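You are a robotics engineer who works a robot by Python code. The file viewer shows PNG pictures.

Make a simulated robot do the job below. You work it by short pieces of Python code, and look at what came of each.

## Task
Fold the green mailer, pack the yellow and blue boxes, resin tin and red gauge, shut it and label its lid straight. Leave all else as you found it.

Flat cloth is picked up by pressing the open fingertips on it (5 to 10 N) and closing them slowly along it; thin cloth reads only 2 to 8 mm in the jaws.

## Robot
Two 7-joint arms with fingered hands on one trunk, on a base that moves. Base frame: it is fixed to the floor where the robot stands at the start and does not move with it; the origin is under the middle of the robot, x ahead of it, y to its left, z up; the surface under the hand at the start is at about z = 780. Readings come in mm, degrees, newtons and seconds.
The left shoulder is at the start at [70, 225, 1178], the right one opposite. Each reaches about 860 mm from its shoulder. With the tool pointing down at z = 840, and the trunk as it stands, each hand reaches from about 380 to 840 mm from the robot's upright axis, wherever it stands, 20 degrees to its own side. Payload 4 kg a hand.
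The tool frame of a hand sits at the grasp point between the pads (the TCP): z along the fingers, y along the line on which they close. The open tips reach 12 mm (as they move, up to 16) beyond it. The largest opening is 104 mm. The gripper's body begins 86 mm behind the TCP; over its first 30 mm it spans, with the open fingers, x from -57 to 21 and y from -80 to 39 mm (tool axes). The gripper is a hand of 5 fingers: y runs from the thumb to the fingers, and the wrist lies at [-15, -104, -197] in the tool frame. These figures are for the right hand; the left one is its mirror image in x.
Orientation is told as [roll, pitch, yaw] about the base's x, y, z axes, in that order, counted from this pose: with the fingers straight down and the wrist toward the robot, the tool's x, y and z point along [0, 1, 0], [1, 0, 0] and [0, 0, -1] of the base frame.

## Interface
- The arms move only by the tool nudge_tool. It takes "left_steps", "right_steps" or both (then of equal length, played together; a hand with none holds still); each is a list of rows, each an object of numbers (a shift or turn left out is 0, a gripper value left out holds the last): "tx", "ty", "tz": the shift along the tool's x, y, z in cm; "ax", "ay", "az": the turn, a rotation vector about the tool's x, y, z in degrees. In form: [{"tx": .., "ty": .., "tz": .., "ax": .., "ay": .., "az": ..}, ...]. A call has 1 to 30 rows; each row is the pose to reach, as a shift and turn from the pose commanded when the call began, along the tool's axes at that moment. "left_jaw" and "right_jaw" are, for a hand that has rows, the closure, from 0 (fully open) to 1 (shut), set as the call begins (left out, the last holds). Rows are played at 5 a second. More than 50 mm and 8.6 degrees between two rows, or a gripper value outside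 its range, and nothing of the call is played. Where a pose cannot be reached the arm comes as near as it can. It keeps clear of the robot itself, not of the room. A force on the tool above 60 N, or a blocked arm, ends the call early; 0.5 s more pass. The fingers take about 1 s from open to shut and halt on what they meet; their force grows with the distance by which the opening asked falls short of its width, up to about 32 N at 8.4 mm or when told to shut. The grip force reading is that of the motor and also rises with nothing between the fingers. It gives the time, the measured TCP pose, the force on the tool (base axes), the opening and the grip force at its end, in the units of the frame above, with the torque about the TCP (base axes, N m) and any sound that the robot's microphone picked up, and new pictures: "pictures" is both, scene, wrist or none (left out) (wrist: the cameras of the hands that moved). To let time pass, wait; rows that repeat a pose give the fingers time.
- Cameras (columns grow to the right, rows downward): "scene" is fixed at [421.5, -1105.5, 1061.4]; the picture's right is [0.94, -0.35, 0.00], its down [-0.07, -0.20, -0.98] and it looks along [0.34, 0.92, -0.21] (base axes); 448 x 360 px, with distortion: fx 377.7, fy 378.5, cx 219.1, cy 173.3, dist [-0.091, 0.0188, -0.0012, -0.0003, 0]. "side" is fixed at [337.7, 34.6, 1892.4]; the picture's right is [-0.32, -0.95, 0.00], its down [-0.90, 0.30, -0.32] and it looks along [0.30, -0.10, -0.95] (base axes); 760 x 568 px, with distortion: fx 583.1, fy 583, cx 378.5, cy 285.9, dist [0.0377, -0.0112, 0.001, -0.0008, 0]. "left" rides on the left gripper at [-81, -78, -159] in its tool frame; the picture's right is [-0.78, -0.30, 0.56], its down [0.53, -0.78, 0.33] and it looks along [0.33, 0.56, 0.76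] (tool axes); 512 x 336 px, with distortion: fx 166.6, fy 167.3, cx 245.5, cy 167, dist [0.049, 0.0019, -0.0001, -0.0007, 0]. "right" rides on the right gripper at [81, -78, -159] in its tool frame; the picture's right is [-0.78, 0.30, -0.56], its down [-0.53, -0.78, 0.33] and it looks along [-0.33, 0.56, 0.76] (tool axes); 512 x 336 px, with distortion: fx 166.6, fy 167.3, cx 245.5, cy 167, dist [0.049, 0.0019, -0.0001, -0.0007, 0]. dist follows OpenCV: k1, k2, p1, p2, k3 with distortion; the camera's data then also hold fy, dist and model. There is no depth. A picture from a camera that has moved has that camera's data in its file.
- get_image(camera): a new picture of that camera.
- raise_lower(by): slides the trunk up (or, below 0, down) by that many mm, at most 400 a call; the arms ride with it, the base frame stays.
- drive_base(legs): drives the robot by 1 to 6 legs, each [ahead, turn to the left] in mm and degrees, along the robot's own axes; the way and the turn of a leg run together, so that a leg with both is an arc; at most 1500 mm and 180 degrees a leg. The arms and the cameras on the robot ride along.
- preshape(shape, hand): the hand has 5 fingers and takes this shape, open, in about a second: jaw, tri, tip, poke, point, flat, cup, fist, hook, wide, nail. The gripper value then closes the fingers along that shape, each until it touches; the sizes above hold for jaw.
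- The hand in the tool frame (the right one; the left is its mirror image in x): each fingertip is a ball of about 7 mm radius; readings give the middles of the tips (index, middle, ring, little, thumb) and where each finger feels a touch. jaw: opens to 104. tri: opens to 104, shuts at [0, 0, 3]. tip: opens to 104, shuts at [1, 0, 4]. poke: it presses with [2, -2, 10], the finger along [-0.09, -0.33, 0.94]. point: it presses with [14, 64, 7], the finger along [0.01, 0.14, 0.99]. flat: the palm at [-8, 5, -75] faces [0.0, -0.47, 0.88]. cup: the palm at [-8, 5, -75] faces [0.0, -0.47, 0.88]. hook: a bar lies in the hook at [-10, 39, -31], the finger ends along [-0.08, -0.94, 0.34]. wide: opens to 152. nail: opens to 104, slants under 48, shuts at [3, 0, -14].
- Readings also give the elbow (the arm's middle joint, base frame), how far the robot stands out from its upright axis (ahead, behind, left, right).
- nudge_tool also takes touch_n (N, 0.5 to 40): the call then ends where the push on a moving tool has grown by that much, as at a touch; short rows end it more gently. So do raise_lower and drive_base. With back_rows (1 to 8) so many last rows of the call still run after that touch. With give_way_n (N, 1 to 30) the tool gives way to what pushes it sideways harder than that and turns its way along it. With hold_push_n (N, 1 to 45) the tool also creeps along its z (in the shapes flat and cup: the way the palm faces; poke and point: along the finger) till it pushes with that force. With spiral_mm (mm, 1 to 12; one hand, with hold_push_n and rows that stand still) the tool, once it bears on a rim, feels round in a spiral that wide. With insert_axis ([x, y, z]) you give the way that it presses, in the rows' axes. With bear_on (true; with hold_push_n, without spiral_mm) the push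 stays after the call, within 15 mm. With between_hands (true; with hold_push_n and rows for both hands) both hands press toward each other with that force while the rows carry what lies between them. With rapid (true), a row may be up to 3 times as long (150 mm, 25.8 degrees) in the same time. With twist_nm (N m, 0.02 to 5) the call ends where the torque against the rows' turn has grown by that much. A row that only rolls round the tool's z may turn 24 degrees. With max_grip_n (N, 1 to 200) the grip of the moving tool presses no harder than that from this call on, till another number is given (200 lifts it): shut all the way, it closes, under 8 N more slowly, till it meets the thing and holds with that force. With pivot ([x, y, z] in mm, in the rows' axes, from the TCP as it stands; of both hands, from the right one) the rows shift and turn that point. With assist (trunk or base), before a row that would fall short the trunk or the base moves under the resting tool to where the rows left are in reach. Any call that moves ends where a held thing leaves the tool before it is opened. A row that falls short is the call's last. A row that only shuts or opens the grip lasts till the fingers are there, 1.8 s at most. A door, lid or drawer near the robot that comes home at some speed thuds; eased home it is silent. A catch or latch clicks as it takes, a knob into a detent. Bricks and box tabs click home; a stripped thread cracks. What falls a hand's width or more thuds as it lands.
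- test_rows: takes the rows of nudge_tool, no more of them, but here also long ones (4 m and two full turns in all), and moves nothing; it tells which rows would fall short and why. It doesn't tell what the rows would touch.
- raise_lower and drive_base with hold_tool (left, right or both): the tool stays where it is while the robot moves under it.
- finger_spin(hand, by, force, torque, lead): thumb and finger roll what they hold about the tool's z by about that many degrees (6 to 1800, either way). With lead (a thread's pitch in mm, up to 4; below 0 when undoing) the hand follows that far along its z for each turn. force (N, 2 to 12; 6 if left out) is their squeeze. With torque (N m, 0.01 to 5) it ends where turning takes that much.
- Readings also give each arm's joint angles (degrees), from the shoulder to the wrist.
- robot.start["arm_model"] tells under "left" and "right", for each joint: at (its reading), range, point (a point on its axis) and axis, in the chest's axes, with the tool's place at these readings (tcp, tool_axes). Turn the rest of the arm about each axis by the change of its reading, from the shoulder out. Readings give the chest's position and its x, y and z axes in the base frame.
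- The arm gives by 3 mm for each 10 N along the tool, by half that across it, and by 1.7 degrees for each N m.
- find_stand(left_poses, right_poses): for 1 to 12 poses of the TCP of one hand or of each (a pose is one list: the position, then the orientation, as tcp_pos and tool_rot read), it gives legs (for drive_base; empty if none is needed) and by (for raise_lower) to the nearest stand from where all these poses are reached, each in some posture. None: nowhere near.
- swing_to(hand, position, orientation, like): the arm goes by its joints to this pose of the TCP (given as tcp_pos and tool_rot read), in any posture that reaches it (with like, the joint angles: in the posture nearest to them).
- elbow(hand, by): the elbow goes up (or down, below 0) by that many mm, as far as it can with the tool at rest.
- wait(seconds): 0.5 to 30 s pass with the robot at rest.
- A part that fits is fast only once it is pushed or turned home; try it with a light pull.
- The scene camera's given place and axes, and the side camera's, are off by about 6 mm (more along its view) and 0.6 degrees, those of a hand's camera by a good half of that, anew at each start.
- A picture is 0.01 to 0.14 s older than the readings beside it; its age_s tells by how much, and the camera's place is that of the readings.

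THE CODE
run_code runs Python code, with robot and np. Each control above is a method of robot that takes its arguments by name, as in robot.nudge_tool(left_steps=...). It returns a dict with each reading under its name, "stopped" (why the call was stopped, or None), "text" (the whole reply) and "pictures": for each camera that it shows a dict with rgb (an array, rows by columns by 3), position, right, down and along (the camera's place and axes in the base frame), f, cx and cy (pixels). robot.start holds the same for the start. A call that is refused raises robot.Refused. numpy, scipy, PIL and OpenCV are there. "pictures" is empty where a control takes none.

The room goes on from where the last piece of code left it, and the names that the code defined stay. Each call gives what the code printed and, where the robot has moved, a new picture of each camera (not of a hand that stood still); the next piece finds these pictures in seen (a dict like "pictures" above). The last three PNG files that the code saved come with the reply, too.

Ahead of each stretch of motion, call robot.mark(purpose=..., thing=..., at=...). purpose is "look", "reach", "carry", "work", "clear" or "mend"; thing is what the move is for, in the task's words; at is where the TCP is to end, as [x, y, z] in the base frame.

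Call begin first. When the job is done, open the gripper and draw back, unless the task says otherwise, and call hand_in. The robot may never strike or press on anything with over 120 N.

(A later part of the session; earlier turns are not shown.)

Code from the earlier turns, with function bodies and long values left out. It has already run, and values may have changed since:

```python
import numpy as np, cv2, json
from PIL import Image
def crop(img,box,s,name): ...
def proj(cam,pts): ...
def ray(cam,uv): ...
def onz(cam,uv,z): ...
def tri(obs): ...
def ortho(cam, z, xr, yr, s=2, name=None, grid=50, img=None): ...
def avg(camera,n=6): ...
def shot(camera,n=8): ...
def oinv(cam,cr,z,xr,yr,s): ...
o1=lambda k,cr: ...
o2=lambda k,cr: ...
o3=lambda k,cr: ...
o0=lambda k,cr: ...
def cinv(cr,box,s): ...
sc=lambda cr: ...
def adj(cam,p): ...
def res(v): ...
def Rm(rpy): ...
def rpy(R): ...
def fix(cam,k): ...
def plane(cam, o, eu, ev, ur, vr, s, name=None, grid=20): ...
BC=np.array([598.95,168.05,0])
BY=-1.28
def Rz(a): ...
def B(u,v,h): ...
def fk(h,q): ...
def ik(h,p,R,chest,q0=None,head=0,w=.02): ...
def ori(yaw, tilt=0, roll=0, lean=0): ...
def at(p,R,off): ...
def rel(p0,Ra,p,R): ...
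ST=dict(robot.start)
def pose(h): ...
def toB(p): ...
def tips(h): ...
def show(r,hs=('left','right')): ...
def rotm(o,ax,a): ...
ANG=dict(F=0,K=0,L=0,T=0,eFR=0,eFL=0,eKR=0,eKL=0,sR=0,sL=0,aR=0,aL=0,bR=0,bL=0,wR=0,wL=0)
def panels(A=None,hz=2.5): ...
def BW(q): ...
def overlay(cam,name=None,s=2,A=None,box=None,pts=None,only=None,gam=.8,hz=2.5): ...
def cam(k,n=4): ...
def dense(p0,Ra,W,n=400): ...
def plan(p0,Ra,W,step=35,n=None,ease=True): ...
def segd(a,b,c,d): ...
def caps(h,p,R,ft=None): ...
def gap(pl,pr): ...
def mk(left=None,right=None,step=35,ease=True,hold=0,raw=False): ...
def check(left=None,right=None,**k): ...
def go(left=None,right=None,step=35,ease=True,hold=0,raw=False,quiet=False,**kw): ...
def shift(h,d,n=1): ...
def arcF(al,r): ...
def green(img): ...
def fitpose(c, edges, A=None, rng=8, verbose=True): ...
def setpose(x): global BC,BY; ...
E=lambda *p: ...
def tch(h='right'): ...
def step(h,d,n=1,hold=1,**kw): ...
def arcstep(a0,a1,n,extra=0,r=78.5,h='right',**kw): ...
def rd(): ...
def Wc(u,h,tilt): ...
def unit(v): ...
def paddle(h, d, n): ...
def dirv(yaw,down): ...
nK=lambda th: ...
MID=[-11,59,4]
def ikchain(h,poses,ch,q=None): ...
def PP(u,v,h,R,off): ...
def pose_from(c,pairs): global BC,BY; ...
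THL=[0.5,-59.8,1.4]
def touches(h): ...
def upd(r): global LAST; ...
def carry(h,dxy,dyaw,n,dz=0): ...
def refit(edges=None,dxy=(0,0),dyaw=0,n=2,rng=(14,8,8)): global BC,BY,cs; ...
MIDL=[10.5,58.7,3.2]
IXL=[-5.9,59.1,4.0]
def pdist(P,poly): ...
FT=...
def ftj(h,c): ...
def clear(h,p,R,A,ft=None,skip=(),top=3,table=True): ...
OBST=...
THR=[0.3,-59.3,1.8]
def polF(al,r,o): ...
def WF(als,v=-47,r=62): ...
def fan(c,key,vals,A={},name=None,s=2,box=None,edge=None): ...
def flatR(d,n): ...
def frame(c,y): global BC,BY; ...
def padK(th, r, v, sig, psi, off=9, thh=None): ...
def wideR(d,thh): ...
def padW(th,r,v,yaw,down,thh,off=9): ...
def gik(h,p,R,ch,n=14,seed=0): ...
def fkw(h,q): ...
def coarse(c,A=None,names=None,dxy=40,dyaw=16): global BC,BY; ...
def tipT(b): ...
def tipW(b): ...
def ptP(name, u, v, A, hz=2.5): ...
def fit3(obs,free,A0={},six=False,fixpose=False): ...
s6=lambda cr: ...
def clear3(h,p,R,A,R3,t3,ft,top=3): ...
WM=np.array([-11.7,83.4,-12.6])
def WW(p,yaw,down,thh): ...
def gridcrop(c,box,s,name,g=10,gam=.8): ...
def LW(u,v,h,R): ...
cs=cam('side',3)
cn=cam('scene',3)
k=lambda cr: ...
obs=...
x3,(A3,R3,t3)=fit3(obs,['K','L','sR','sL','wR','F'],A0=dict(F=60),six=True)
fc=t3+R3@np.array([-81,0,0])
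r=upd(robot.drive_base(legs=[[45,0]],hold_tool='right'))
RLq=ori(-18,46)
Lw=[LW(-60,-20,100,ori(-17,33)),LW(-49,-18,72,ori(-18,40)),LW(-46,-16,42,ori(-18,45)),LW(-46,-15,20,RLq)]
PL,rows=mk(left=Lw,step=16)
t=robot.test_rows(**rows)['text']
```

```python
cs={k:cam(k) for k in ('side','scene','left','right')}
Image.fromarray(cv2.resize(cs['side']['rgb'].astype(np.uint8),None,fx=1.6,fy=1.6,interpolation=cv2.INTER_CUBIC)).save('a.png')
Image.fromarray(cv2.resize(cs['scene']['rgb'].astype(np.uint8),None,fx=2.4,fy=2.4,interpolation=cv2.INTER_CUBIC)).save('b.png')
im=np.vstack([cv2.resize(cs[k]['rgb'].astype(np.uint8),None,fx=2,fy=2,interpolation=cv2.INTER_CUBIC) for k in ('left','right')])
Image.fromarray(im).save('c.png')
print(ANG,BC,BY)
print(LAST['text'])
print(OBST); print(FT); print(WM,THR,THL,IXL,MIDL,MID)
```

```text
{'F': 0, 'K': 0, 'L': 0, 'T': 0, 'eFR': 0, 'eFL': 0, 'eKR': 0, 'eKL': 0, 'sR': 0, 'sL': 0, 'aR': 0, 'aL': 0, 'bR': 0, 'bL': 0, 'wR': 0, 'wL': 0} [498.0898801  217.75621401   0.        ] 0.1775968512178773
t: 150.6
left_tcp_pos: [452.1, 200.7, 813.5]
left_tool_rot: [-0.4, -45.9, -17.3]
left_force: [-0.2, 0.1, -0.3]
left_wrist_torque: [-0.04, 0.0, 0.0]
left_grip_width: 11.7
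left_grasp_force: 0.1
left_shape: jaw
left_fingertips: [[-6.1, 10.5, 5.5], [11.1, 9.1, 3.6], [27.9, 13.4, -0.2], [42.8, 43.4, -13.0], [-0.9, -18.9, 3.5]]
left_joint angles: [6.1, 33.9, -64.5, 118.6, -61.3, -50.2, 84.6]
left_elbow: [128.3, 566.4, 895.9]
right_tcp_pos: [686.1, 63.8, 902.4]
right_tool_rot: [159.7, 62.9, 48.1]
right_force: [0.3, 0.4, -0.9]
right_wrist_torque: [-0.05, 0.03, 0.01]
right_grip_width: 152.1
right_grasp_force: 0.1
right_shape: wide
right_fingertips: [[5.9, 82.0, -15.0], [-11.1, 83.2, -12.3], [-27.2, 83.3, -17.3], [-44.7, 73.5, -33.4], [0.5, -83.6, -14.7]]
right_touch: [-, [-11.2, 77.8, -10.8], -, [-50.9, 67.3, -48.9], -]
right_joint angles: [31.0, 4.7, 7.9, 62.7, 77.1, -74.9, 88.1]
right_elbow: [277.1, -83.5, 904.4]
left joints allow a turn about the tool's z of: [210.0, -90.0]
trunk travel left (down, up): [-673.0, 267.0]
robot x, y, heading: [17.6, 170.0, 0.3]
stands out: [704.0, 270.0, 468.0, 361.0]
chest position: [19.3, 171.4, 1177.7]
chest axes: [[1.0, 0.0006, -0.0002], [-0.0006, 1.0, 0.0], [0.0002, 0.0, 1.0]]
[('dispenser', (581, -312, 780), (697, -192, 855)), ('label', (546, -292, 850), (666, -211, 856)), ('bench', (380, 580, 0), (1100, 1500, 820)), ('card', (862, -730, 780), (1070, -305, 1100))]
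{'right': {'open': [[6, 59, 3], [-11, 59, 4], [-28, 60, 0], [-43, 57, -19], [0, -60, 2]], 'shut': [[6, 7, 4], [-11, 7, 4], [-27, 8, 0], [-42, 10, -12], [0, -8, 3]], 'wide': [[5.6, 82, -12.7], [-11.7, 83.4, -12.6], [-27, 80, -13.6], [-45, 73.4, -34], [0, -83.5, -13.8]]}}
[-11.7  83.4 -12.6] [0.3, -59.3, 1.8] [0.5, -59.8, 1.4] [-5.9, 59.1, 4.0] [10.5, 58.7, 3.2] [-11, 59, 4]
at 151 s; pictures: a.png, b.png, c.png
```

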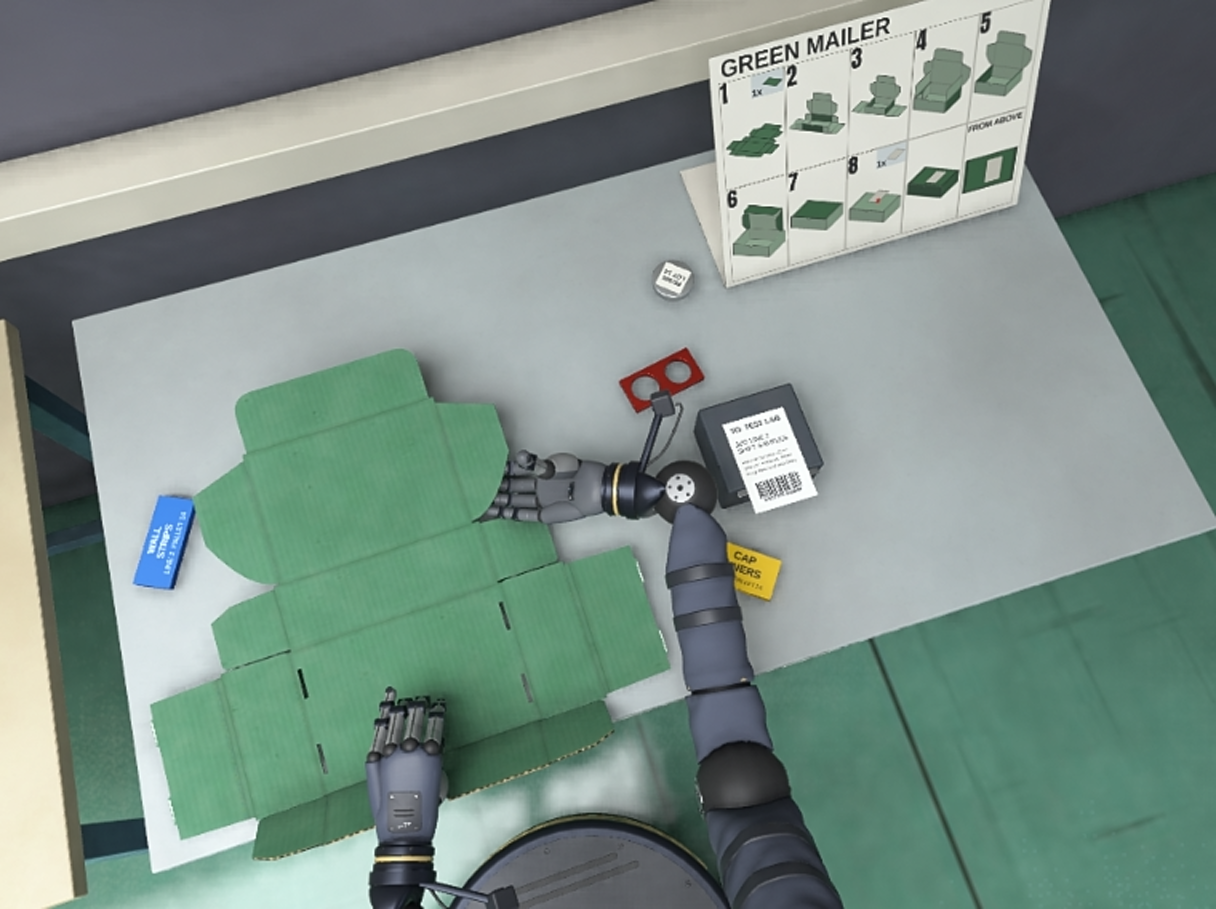

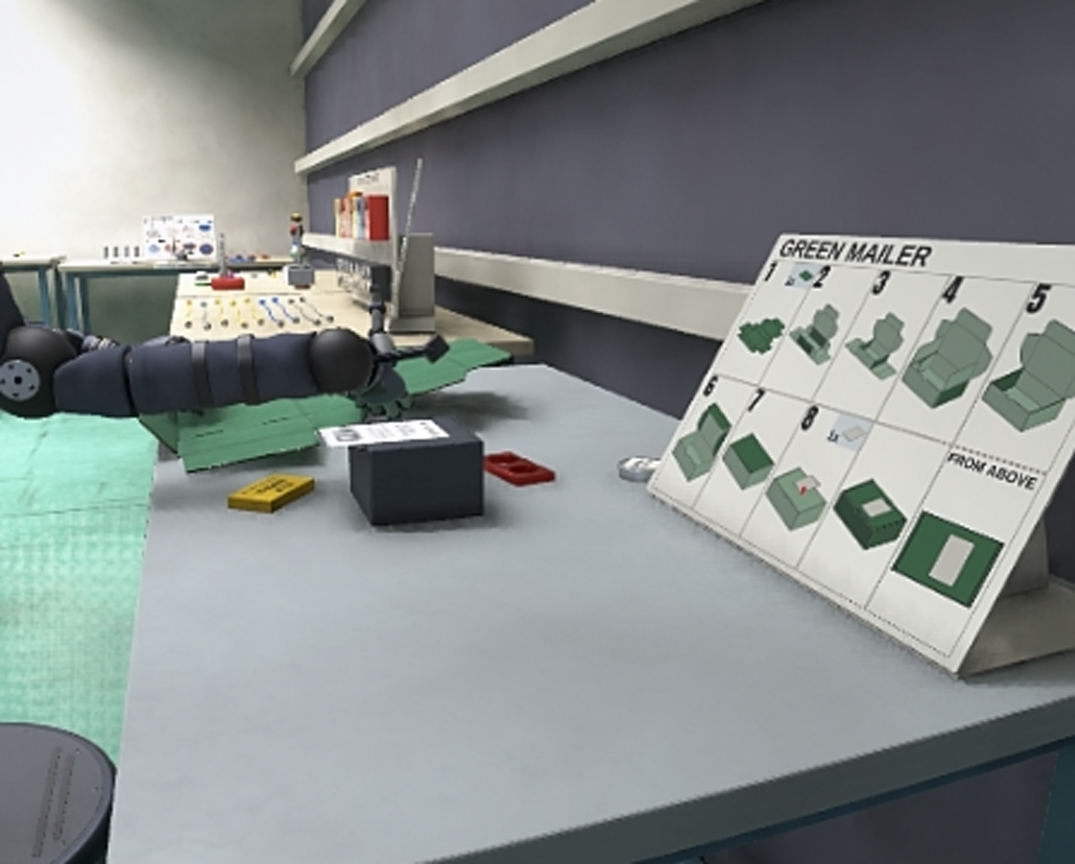

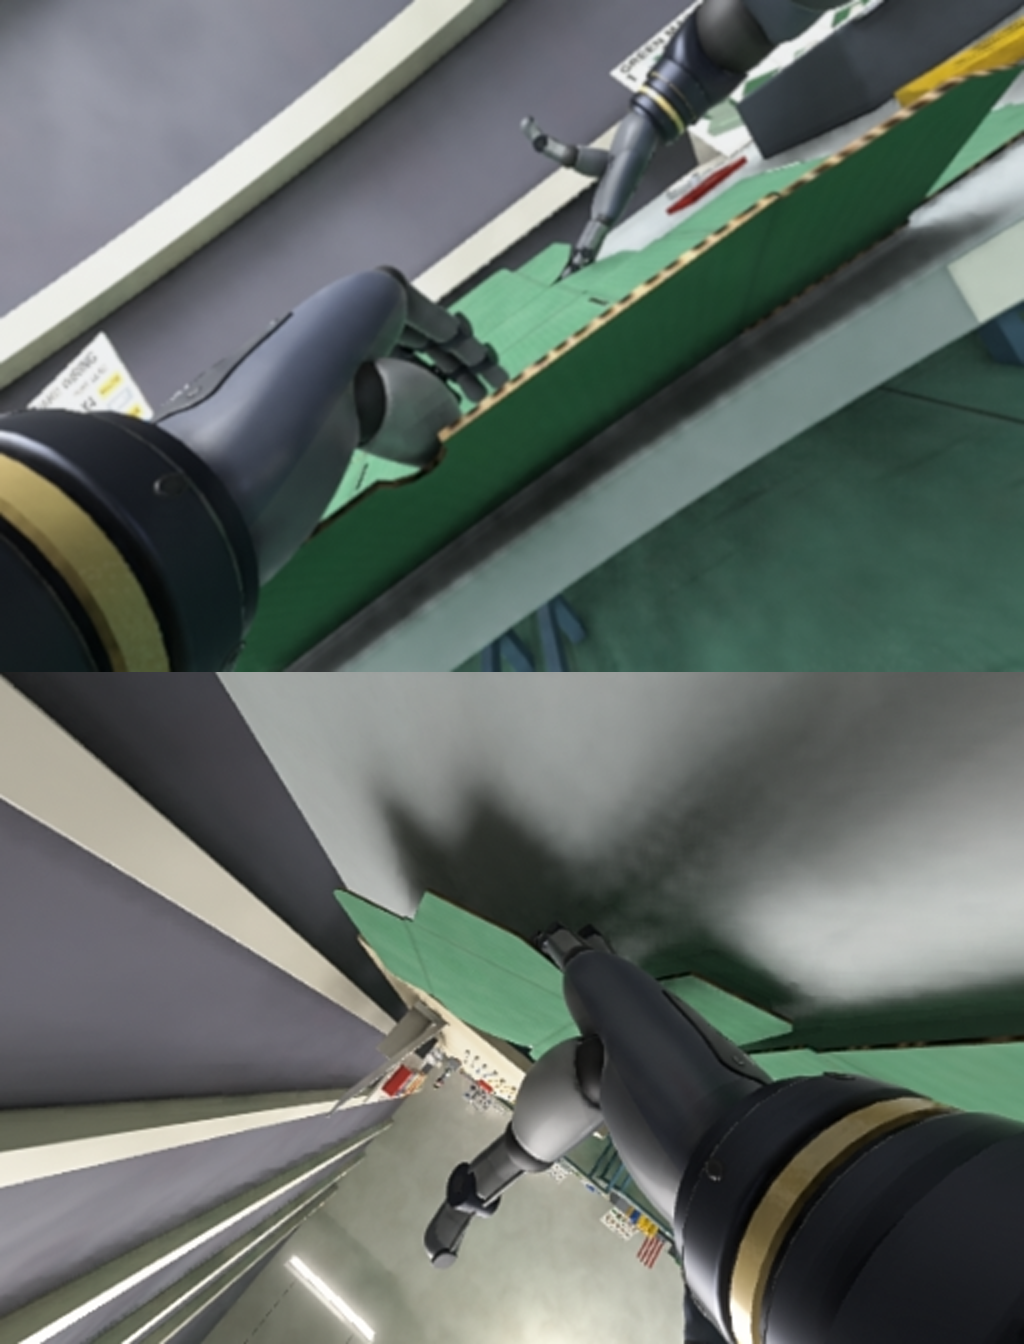

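```python
p,R=pose('left')
robot.mark(purpose='work',thing='green mailer',at=(p+[0,0,-18]).tolist())
r=go(left=shift('left',(0,0,-20),5),raw=True,hold=2,left_jaw=0.97)
print(touches('left'),touches('right'))
```

```text
t 152.6 stopped: None
  > left_touch: [-, -, -, -, [-4.1, -7.5, 10.1]]
  > right_touch: [-, [-11.7, 78.2, -10.1], -, [-42.7, 73.4, -29.7], -]
  > left joints allow a turn about the tool's z of: [130.0, -90.0]
  left tcpB [-47.1 -15.5  19.4] rot [-0.6, -46.1, -17.3] F [-1.6, 0.8, 9.8] w 5.9 g 0.1 q [5, 33, -64, 116, -65, -49, 88] elb [122, 563, 895]
     indexB [-40.5 -24.2  23.3] thumbB [-49.  -14.7  15.8]
[(4, [-46.4, -20.1, 7.0])] [(1, [197.2, -132.2, 46.7]), (3, [161.9, -138.1, 37.6])]
at 153 s; pictures: scene, left, side
```

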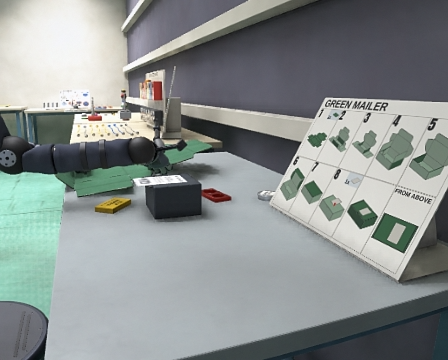

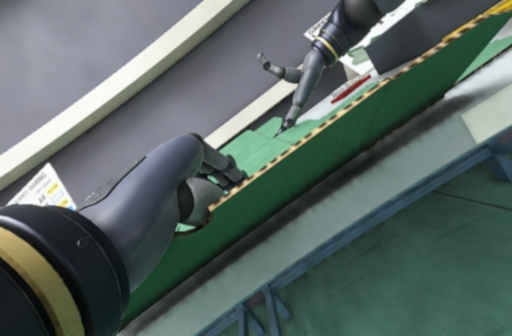

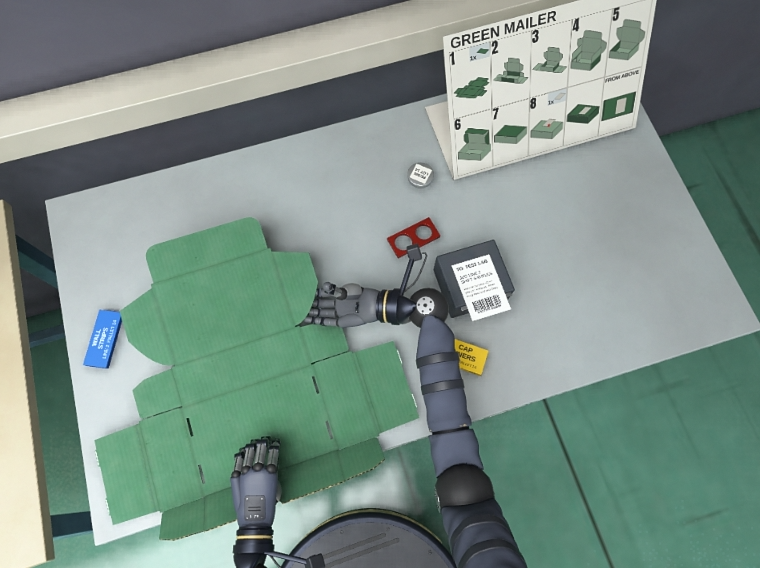

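```python
print(ST['right_force'],ST['right_wrist_torque'])
r=go(left=shift('left',(0,0,-10),3),raw=True,hold=2)
print(touches('left'),touches('right'),ST['right_force'],ST['right_wrist_torque'])
```

```text
[0.9, -0.9, -2.4] [-0.05, -0.06, 0.02]
t 154.2 stopped: None
  > left_touch: [-, -, -, -, [-3.3, -6.5, 9.8]]
  > right_touch: [-, [-12.8, 77.6, -11.6], [-27.8, 79.4, -15.5], [-42.9, 75.2, -30.2], -]
  > left joints allow a turn about the tool's z of: [130.0, -90.0]
  left tcpB [-48.  -16.3  16.1] rot [-0.8, -46.7, -17.0] F [0.9, -0.1, 19.1] w 6.3 g 0.1 q [6, 34, -65, 115, -66, -49, 90] elb [126, 564, 895]
     indexB [-41.4 -25.   20.1] thumbB [-50.1 -16.6  12.8]
[(4, [-46.5, -20.4, 4.7])] [(1, [196.1, -132.8, 45.7]), (2, [181.9, -129.5, 40.0]), (3, [162.6, -137.5, 35.1])] [-1.0, -0.4, -4.6] [-0.14, 0.02, 0.03]
at 154 s; pictures: scene, side
```

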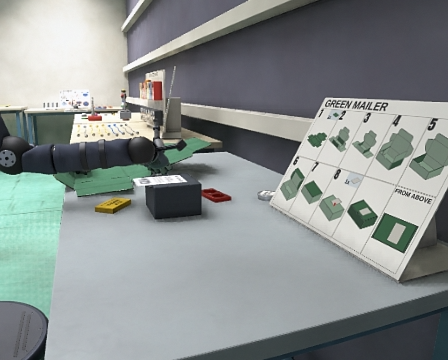

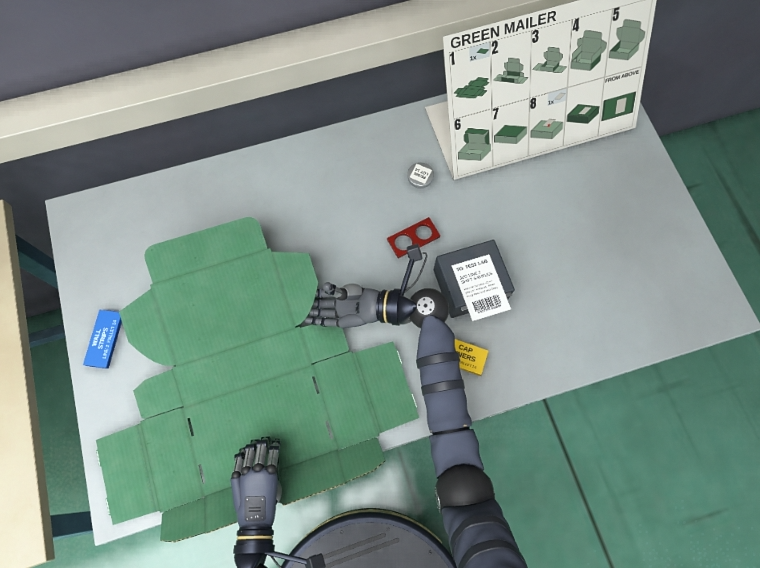

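```python
P=[(30,130,-90,72,14,30),(60,120,-85,78,14,58),(90,110,-85,88,18,85),(130,100,-85,92,24,105),(160,92,-85,92,28,115)]
W=[padW(*x) for x in P]
p,R=pose('right')
Rb=Rz(-BY)@R; y,z=Rb[:,1],Rb[:,2]; d=unit(y+z); n=unit(z-y)
print('cur d yaw',np.degrees(np.arctan2(d[1],d[0])),'down',np.degrees(-np.arcsin(d[2])),'n',n, toB(tips('right')[1]))
for x,w in zip(P,W):
    print(x,toB(w[0]).round(0),rpy(w[1]),clear('right',*w,{'K':x[0],'F':55},ft=FT['right']['wide'],top=5))
PL=check(right=W[:3],step=30)
PL=check(right=W,step=35)
for i,(pp,RR) in enumerate(PL['right']): print(i,toB(pp+RR@np.array(WM)).round(0),toB(pp+RR@np.array(FT['right']['wide'][3])).round(0),(pp+RR@np.array([-15,-104,-197])).round(0))
```

```text
cur d yaw 62.90078509404656 down 19.24104872378621 n [-0.00265648  0.36620511  0.93053036] [ 199.15396852 -132.19757335   40.66818921]
(30, 130, -90, 72, 14, 30) [ 165. -114.  133.] [130.29680688  49.58797996  38.41012361] [(-9.2, 'f0b', 'wR'), (-9.0, 'f2b', 'L'), (-8.5, 'f1b', 'L'), (-8.4, 'f1b', 'wR'), (-7.8, 'f0b', 'L')]
(60, 120, -85, 78, 14, 58) [  89. -111.  155.] [101.26297425  30.67170752  32.5574324 ] [(-9.3, 'f2b', 'L'), (-9.1, 'f1b', 'wR'), (-9.0, 'f0b', 'wR'), (-8.5, 'f0a', 'wR'), (-8.5, 'f1a', 'wR')]
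(90, 110, -85, 88, 18, 85) [  22. -125.  142.] [79.84520495 15.49260582 41.13595168] [(-9.4, 'palm2', 'wR'), (-4.6, 'f2a', 'wR'), (-3.4, 'f2b', 'L'), (-2.9, 'f2b', 'wR'), (-2.2, 'f1a', 'wR')]
(130, 100, -85, 92, 24, 105) [ -43. -135.  100.] [64.06885195  8.18539293 48.0629727 ] [(-8.3, 'thumb0', 'wR'), (-6.9, 'f2b', 'L'), (-2.1, 'thumb', 'wR'), (-0.3, 'f1b', 'L'), (0.1, 'f2b', 'wR')]
(160, 92, -85, 92, 28, 115) [ -68. -138.   52.] [55.62621348  5.871977   50.80161243] [(-8.9, 'f2b', 'L'), (-6.6, 'f3b', 'K'), (-3.5, 'f3b', 'eKR'), (-3.4, 'f2b', 'K'), (-0.3, 'f1b', 'L')]
rows 13 hand gap (147.2, 'f1a', 'f1b')
every row is in reach
right fingertips at the last pose, as now bent (base frame): [[591.0, 137.0, 909.0], [589.0, 134.0, 893.0], [592.0, 126.0, 878.0], [594.0, 103.0, 866.0], [471.0, 29.0, 948.0]]
rows 17 hand gap (56.5, 'f0b', 'f0b')
every row is in reach
right fingertips at the last pose, as now bent (base frame): [[491.0, 139.0, 838.0], [497.0, 133.0, 822.0], [507.0, 125.0, 812.0], [518.0, 102.0, 807.0], [389.0, 8.0, 850.0]]
0 [ 201. -124.   42.] [ 162. -134.   35.] [ 588. -128.  906.]
1 [ 202. -108.   47.] [ 165. -121.   35.] [ 598. -120.  902.]
2 [201. -96.  52.] [ 166. -112.   37.] [ 607. -114.  901.]
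3 [198. -90.  59.] [ 166. -109.   41.] [ 615. -113.  903.]
4 [192. -89.  68.] [ 163. -110.   47.] [ 614. -115.  910.]
5 [180. -88.  79.] [ 155. -111.   56.] [ 609. -116.  920.]
6 [165. -87.  90.] [ 145. -112.   65.] [ 600. -116.  931.]
7 [151. -85.  99.] [ 135. -112.   73.] [ 593. -116.  941.]
8 [138. -84. 104.] [ 127. -112.   77.] [ 590. -116.  948.]
9 [126. -84. 108.] [ 119. -113.   81.] [ 589. -117.  955.]
10 [111. -85. 110.] [ 110. -115.   83.] [ 586. -118.  961.]
11 [ 95. -85. 111.] [  98. -117.   86.] [ 580. -118.  968.]
12 [ 73. -85. 108.] [  81. -117.   85.] [ 567. -116.  973.]
13 [ 46. -85.  98.] [  58. -118.   76.] [ 547. -113.  972.]
14 [ 22. -85.  82.] [  38. -117.   63.] [ 528. -108.  966.]
15 [  4. -85.  56.] [  24. -117.   40.] [ 511. -103.  951.]
16 [ -2. -85.  41.] [  19. -117.   27.] [ 504. -101.  941.]
at 155 s; pictures: scene, side
```

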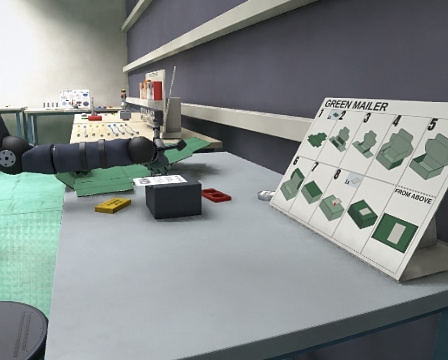

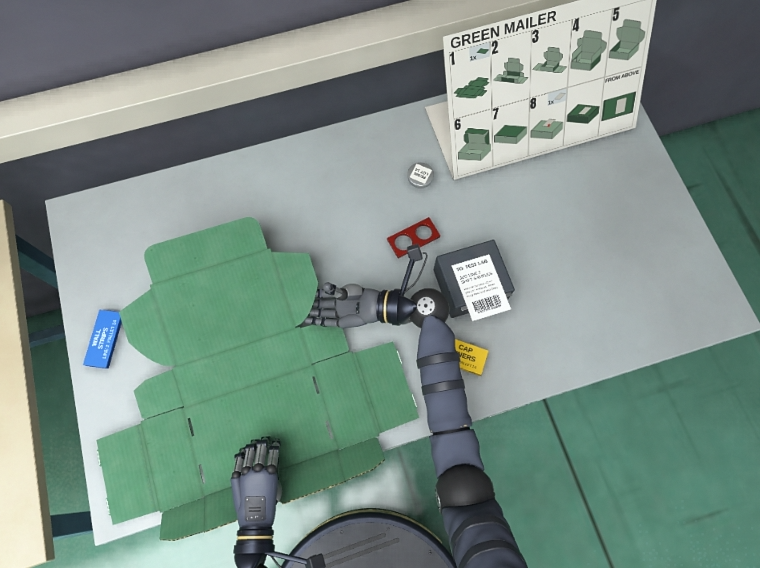

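```python
PLr=plan(*pose('right'),W[:3],30)
pl,Rl=pose('left')
PLl=[(pl+[0,0,-4.],Rl)]*len(PLr)
robot.mark(purpose='work',thing='green mailer back wall',at=W[2][0].tolist())
r=go(left=PLl,right=PLr,raw=True)
print(touches('left'),touches('right'),ST['right_wrist_torque'])
```

```text
t 157.7 stopped: None
  > left_touch: [-, -, -, -, [-5.2, -12.9, 5.2]]
  > right_touch: [-, [-11.3, 79.2, -9.3], -, -, -]
  > left joints allow a turn about the tool's z of: [130.0, -90.0]
  > right joints allow a turn about the tool's z of: [110.0, -70.0]
  left tcpB [-47.1 -14.8  15.8] rot [0.0, -46.7, -17.4] F [2.7, 3.0, 27.1] w 9.4 g 0.1 q [6, 33, -65, 115, -66, -49, 90] elb [126, 564, 894]
     indexB [-40.5 -23.5  19.7] thumbB [-50.8 -15.4  11.1]
  right tcpB [  21.5 -123.7  144.5] rot [79.6, 15.1, 41.1] F [1.1, 0.0, 0.7] w 152.3 g 0.1 q [32, 16, -11, 74, 93, -94, 19] elb [276, -142, 916]
     indexB [ 93.1 -80.3 131.1] thumbB [ -29.4 -186.9  169.3]
[(4, [-53.5, -18.2, 2.8])] [(1, [84.8, -83.7, 114.8])] [0.08, -0.13, -0.11]
at 158 s; pictures: scene, right, left, side
```

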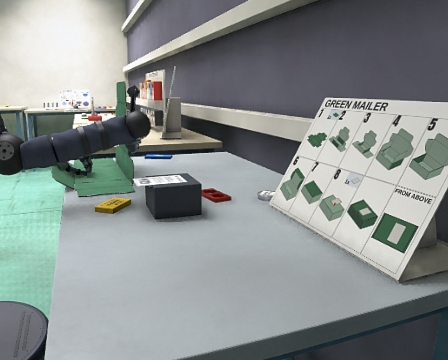

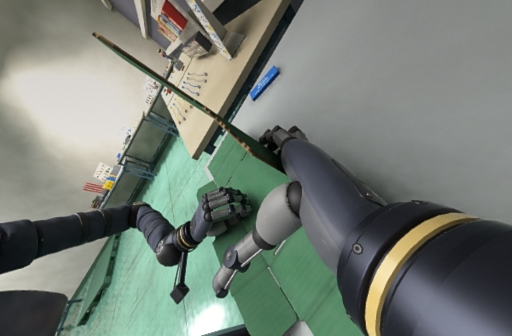

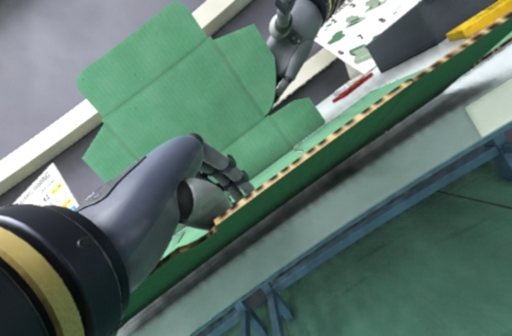

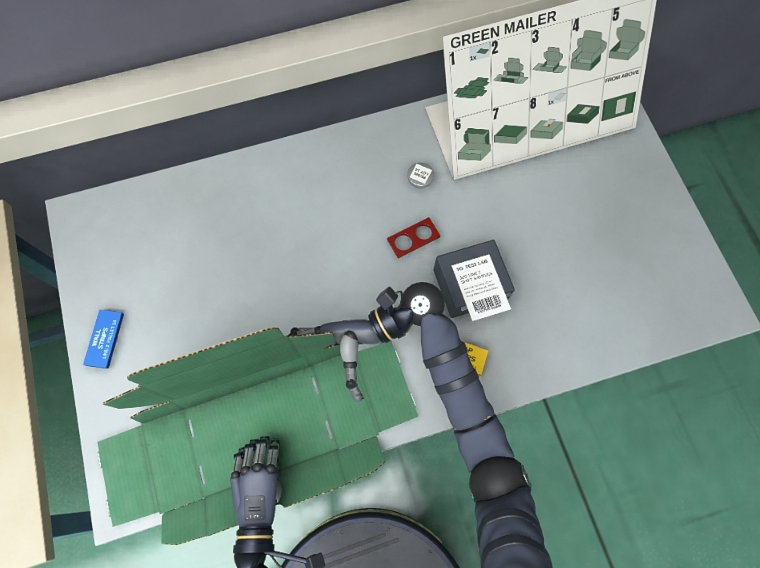

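```python
W2=[W[3],padW(146,96,-85,92,26,110),W[4]]
robot.mark(purpose='work',thing='green mailer back wall',at=W2[-1][0].tolist())
r=go(right=W2,step=25,hold=1)
print(touches('left'),touches('right'),ST['right_wrist_torque'],ST['left_force'])
```

```text
t 159.8 stopped: None
  > left_touch: [-, -, -, -, [-2.3, 1.1, 2.5]]
  > right_touch: [-, [-13.2, 88.9, -8.5], [-23.7, 86.1, -16.1], [-49.2, 56.4, -50.4], -]
  > right joints allow a turn about the tool's z of: [190.0, -80.0]
  right tcpB [ -65.8 -137.6   64.3] rot [54.0, 1.3, 50.0] F [2.5, -2.3, 25.8] w 152.3 g 0.0 q [18, 22, -14, 92, 86, -92, -7] elb [202, -172, 887]
     indexB [ -5.1 -79.6  76.2] thumbB [-110.7 -208.7   75.2]
[(4, [-48.3, -19.5, 7.9])] [(1, [2.6, -79.2, 56.6]), (2, [10.2, -89.3, 52.6]), (3, [23.7, -139.6, 52.8])] [1.01, -2.04, -0.27] [-2.5, 1.1, 10.3]
at 160 s; pictures: scene, right, left, side
```

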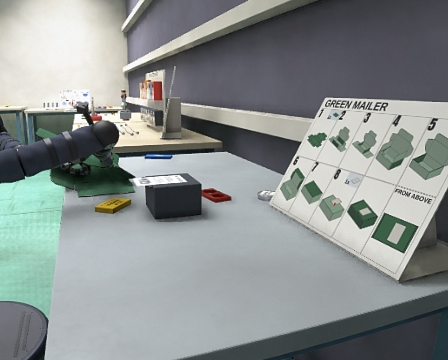

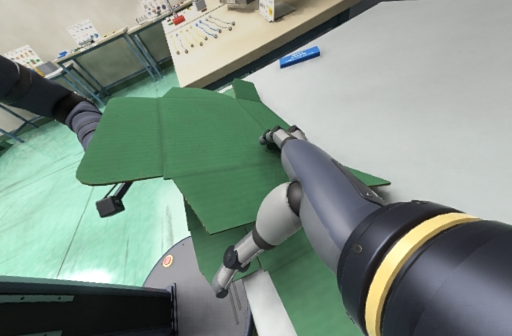

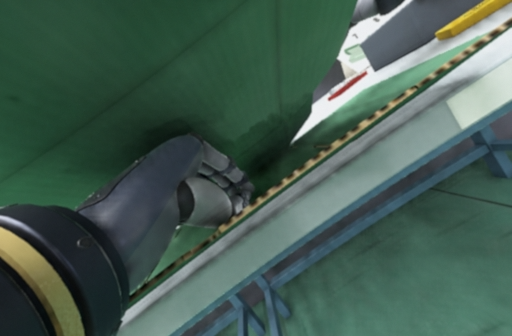

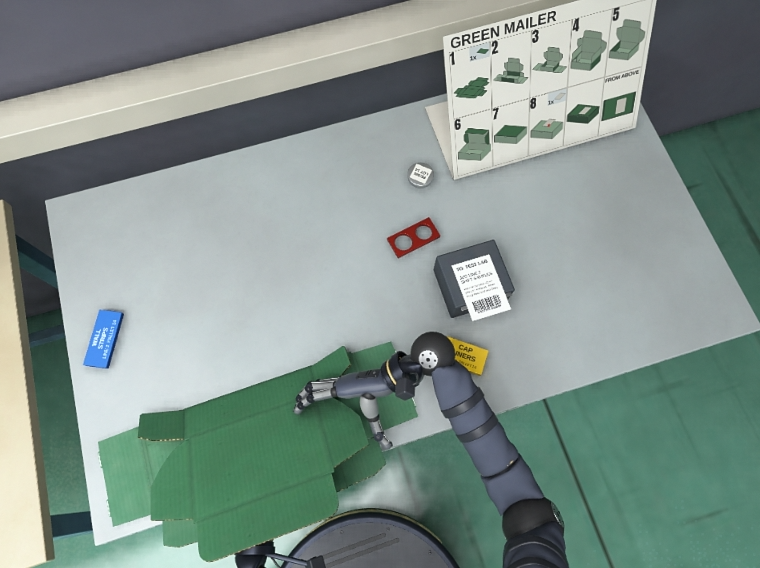

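```python
cs={k:cam(k) for k in ('side','scene','left','right')}
A=dict(K=148,L=-5,F=40,wR=0,eKR=-10)
overlay(cs['side'],'a.png',3,A,box=(80,320,460,568),only=['K','L','T','eKR','eKL','wR','wL','base'])
overlay(cs['right'],'b.png',2.5,A,only=['K','L','T','eKR','eKL','wR','wL'])
overlay(cs['scene'],'c.png',6,A,box=(20,100,180,220),only=['K','L','T','eKR','wR'])
```

```text
at 160 s; pictures: a.png, b.png, c.png
```

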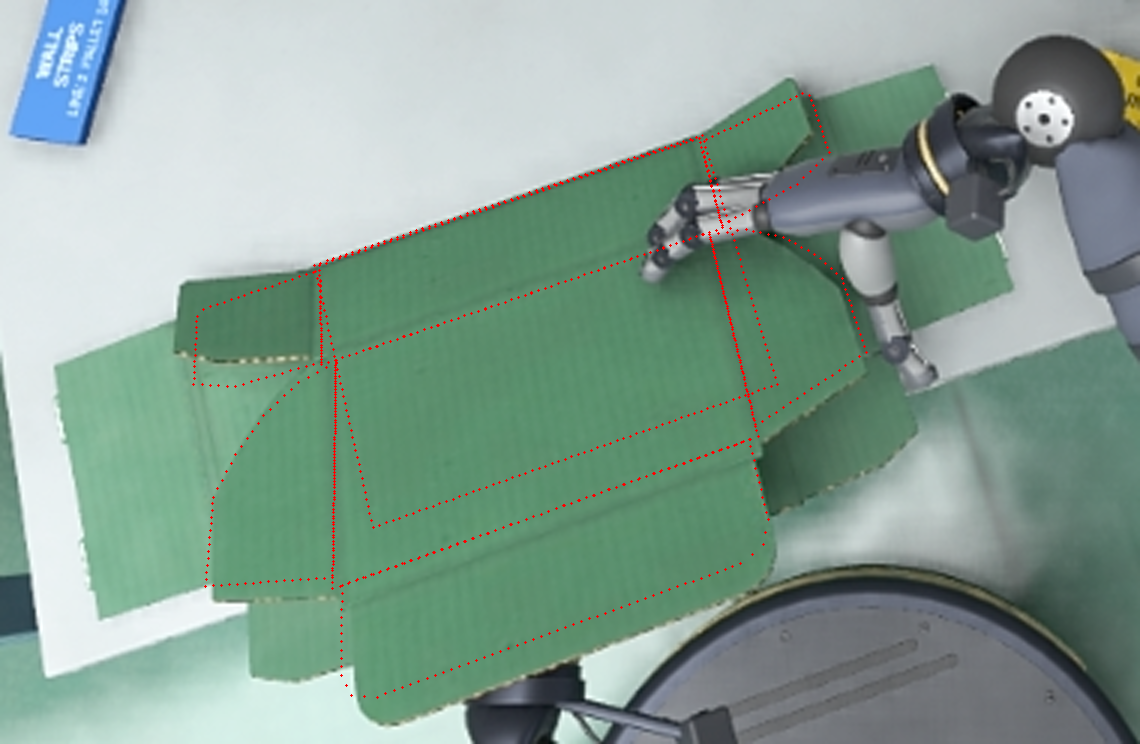

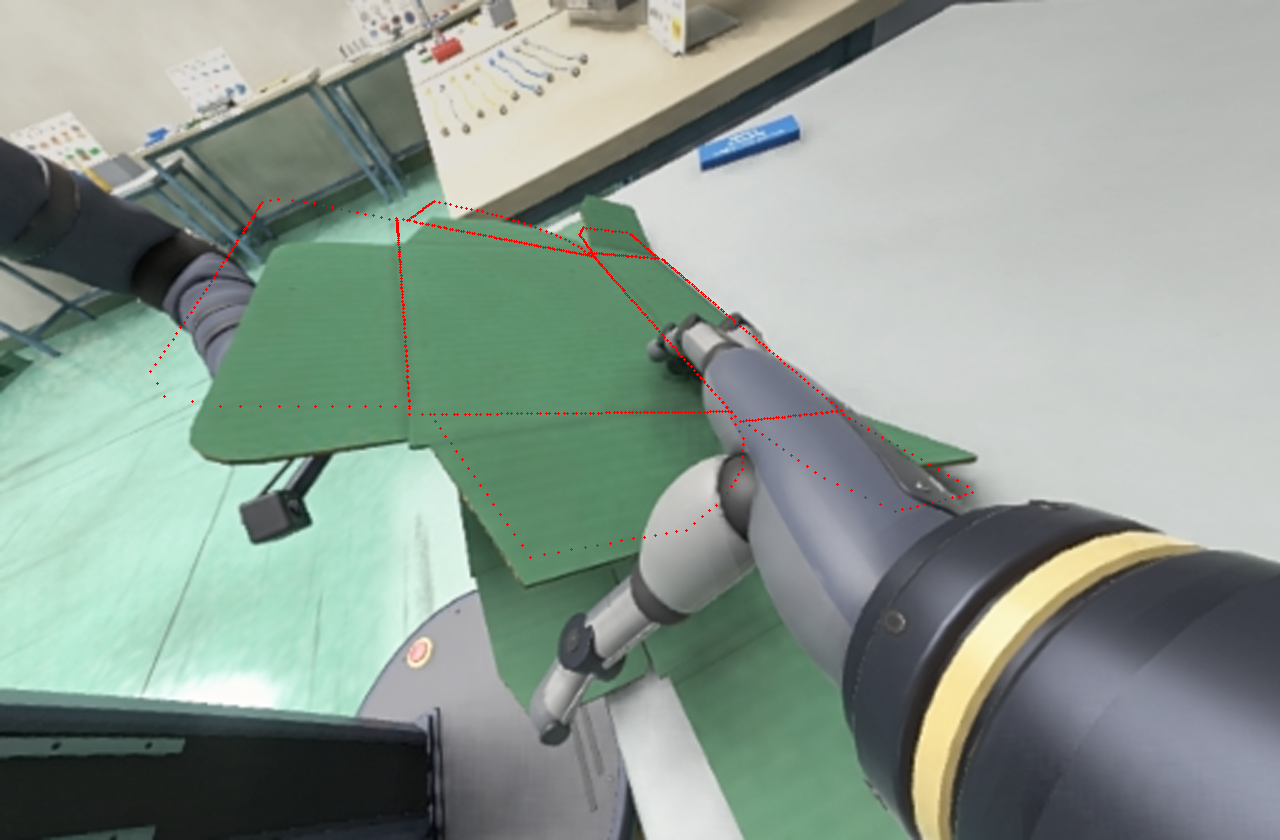

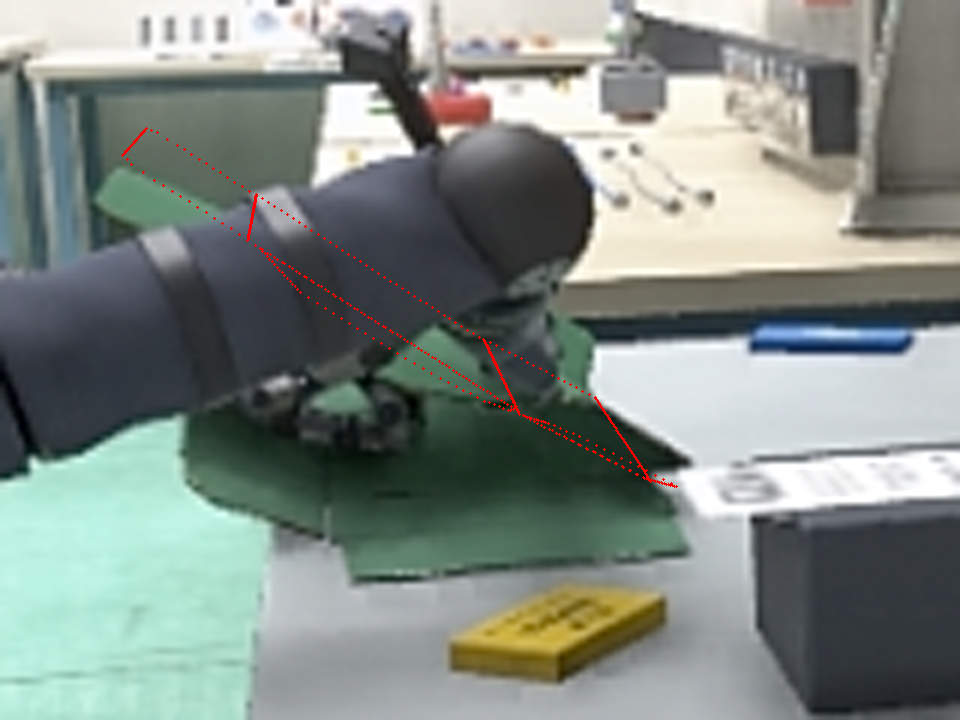

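```python
W3=[padW(130,100,-85,92,24,105),padW(95,110,-90,88,20,88),padW(72,110,-110,88,22,78),padW(58,100,-150,86,24,75)]
for w in W3: print(toB(w[0]).round(0),toB(w[0]+w[1]@np.array(WM)).round(0),clear('right',*w,{'K':73,'F':45,'eKR':-20},ft=FT['right']['wide'],top=4))
PL=check(right=W3,step=35)
for i,(pp,RR) in enumerate(PL['right']): print(i,toB(pp+RR@np.array(WM)).round(0),toB(pp+RR@np.array(FT['right']['wide'][3])).round(0),(pp+RR@np.array([-15,-104,-197])).round(0),clear('right',pp,RR,{'K':73,'F':45,'eKR':-20},ft=FT['right']['wide'],skip=('L','K','T'),top=2))
```

```text
[ -43. -135.  100.] [ 24. -85.  84.] [(47.2, 'f3b', 'K'), (47.2, 'f3b', 'eKR'), (47.6, 'f3a', 'wR'), (47.9, 'f3a', 'eKR')]
[  11. -130.  141.] [ 80. -90. 112.] [(6.3, 'f3a', 'wR'), (8.3, 'f3b', 'wR'), (11.6, 'f3b', 'K'), (12.0, 'f3b', 'L')]
[  58. -145.  144.] [ 124. -110.  103.] [(-11.2, 'f0a', 'wR'), (-10.9, 'palm2', 'wR'), (-8.8, 'f1a', 'wR'), (-5.6, 'f2a', 'wR')]
[  75. -181.  125.] [ 142. -150.   81.] [(9.3, 'f3b', 'eKR'), (10.1, 'f2b', 'eKR'), (16.5, 'f0a', 'wR'), (18.5, 'f0b', 'wR')]
rows 8 hand gap (74.4, 'f0a', 'f0b')
every row is in reach
right fingertips at the last pose, as now bent (base frame): [[646.0, 76.0, 848.0], [642.0, 71.0, 834.0], [642.0, 62.0, 823.0], [643.0, 34.0, 810.0], [530.0, -15.0, 927.0]]
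0 [  6. -85.  68.] [  26. -117.   52.] [ 505. -107.  956.] [(37.1, 'thumb', 'eFR'), (41.4, 'f3b', 'base')]
1 [ 20. -85.  81.] [  37. -117.   62.] [ 524. -108.  965.] [(49.6, 'f3b', 'eKR'), (50.3, 'f3a', 'eKR')]
2 [ 39. -86.  95.] [  52. -119.   75.] [ 540. -113.  973.] [(36.8, 'f3a', 'wR'), (38.8, 'f3b', 'eKR')]
3 [ 64. -88. 109.] [  73. -121.   87.] [ 557. -117.  980.] [(18.7, 'f3a', 'wR'), (20.7, 'f3b', 'wR')]
4 [ 93. -93. 110.] [  97. -126.   86.] [ 581. -122.  979.] [(-3.3, 'f3a', 'wR'), (-1.9, 'f3b', 'wR')]
5 [ 121. -108.  104.] [ 122. -141.   81.] [ 609. -134.  979.] [(-13.4, 'palm2', 'wR'), (-11.1, 'f0a', 'wR')]
6 [ 138. -135.   91.] [ 137. -169.   68.] [ 620. -159.  972.] [(7.4, 'f0a', 'wR'), (9.6, 'f3b', 'eKR')]
7 [ 142. -150.   81.] [ 140. -184.   59.] [ 621. -172.  966.] [(9.3, 'f3b', 'eKR'), (10.1, 'f2b', 'eKR')]
at 160 s; pictures: scene, side
```

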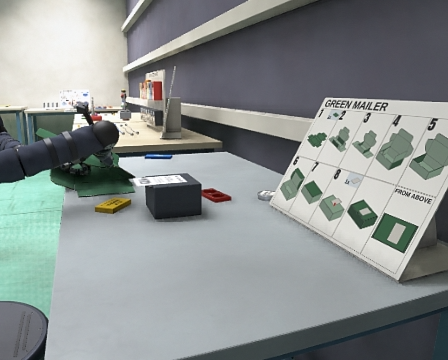

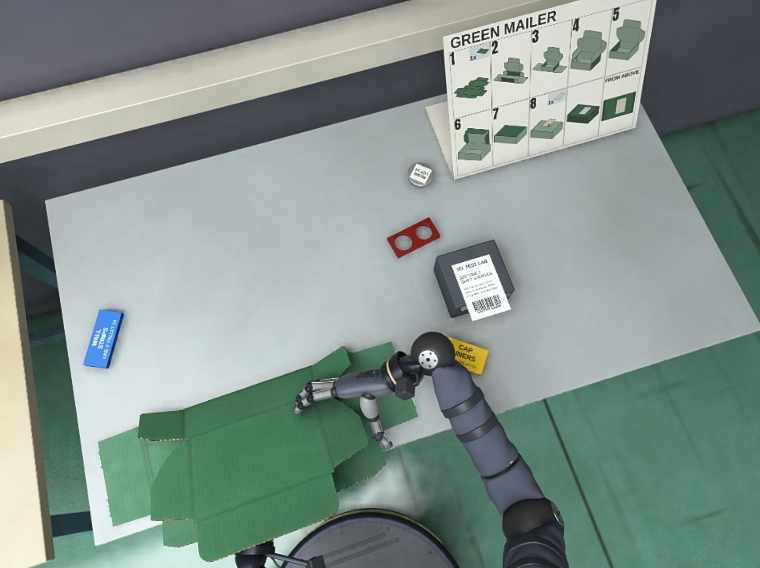

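```python
CMD={'left':None,'right':None}
def cpose(h): return CMD[h] if CMD[h] is not None else pose(h)
def mk(left=None,right=None,step=35,ease=True,hold=0,raw=False):
    W=dict(left=left,right=right);W={h:w for h,w in W.items() if w is not None}
    if raw: PL=W
    else:
        n=max(len(plan(*cpose(h),w,step,None,ease)) for h,w in W.items())
        PL={h:plan(*cpose(h),w,step,n,ease) for h,w in W.items()}
    PL={h:list(v)+[v[-1]]*hold for h,v in PL.items()}
    return PL,{h+'_steps':[rel(*cpose(h),p,R) for p,R in v] for h,v in PL.items()}
def go(left=None,right=None,step=35,ease=True,hold=0,raw=False,quiet=False,**kw):
    PL,rows=mk(left,right,step,ease,hold,raw);n=len(next(iter(PL.values())))
    assert n<=30,n
    r=upd(robot.nudge_tool(**rows,**kw))
    for h in PL:
        e=np.linalg.norm(PL[h][-1][0]-pose(h)[0]);f=np.linalg.norm(ST[h+'_force'])
        CMD[h]=PL[h][-1] if (r['stopped'] is None and f>4 and 'hold_push_n' not in kw and 'give_way_n' not in kw) else None
        if not quiet: print(h,'off aim',(pose(h)[0]-PL[h][-1][0]).round(1),'CMD kept' if CMD[h] is not None else '')
    if not quiet: show(r,tuple(PL))
    return r
def shift(h,d,n=1):
    p,R=cpose(h);d=Rz(BY)@np.array(d,float)
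    return [(p+d*(i+1)/n,R) for i in range(n)]
CMD['right']=W[4]
CMD['left']=(B(-46,-17,-0.5),ori(-18,46))
robot.mark(purpose='reach',thing='green mailer right back ear',at=W3[-1][0].tolist())
r=go(right=W3,step=28,hold=1)
print(touches('left'),touches('right'),ST['left_force'])
```

```text
right off aim [ 1.4 -3.  -0.8] 
t 162.9 stopped: None
  > left_touch: [-, -, -, -, [-3.5, -10.7, 6.8]]
  > right joints allow a turn about the tool's z of: [80.0, -50.0]
  right tcpB [  76.8 -183.7  124.4] rot [80.7, 25.6, 36.4] F [-0.1, -0.2, 0.5] w 151.9 g 0.0 q [42, 19, -12, 54, 91, -98, 18] elb [314, -157, 959]
     indexB [ 148.7 -148.7   95.9] thumbB [  25.5 -239.2  163.1]
[(4, [-50.4, -18.0, 3.6])] [] [1.1, 1.2, 25.5]
at 163 s; pictures: scene, right, left, side
```

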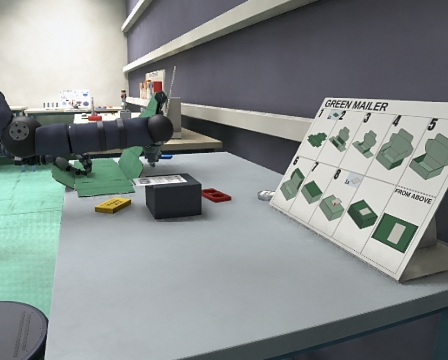

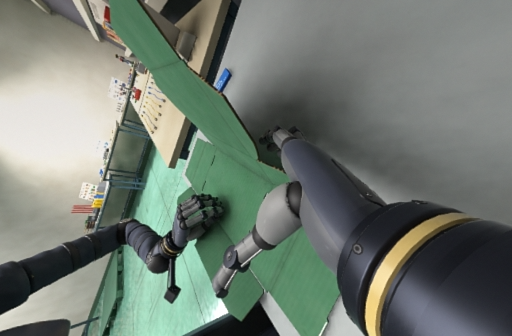

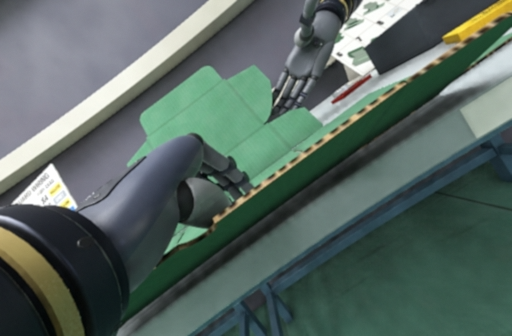

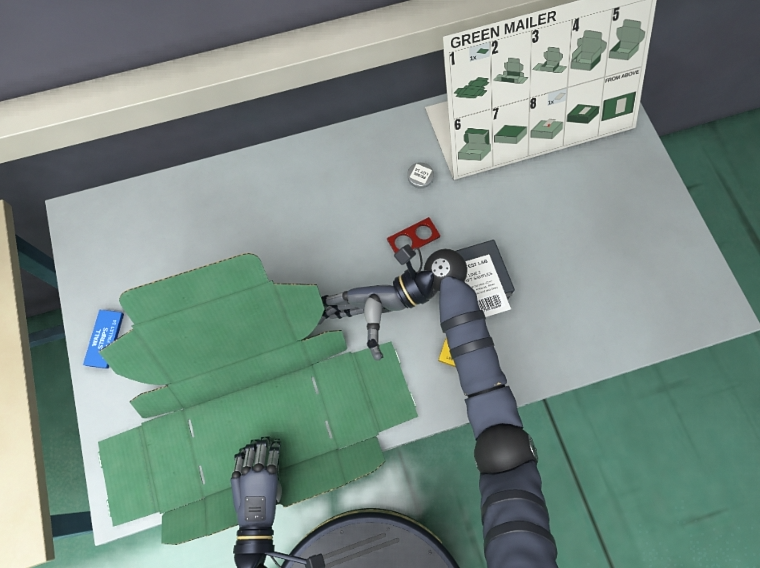

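```python
cs={k:cam(k) for k in ('side','scene','left','right')}
A=dict(K=66,L=-2,F=45,wR=0,eKR=-5,eKL=-10)
overlay(cs['side'],'a.png',3,A,box=(80,235,460,568))
overlay(cs['right'],'b.png',2.5,A,only=['K','L','T','eKR','wR','F','eFR','sR','bR'])
overlay(cs['left'],'c.png',2.5,A,only=['K','L','T','eKR','wR','F','eFR'])
```

```text
at 163 s; pictures: a.png, b.png, c.png
```

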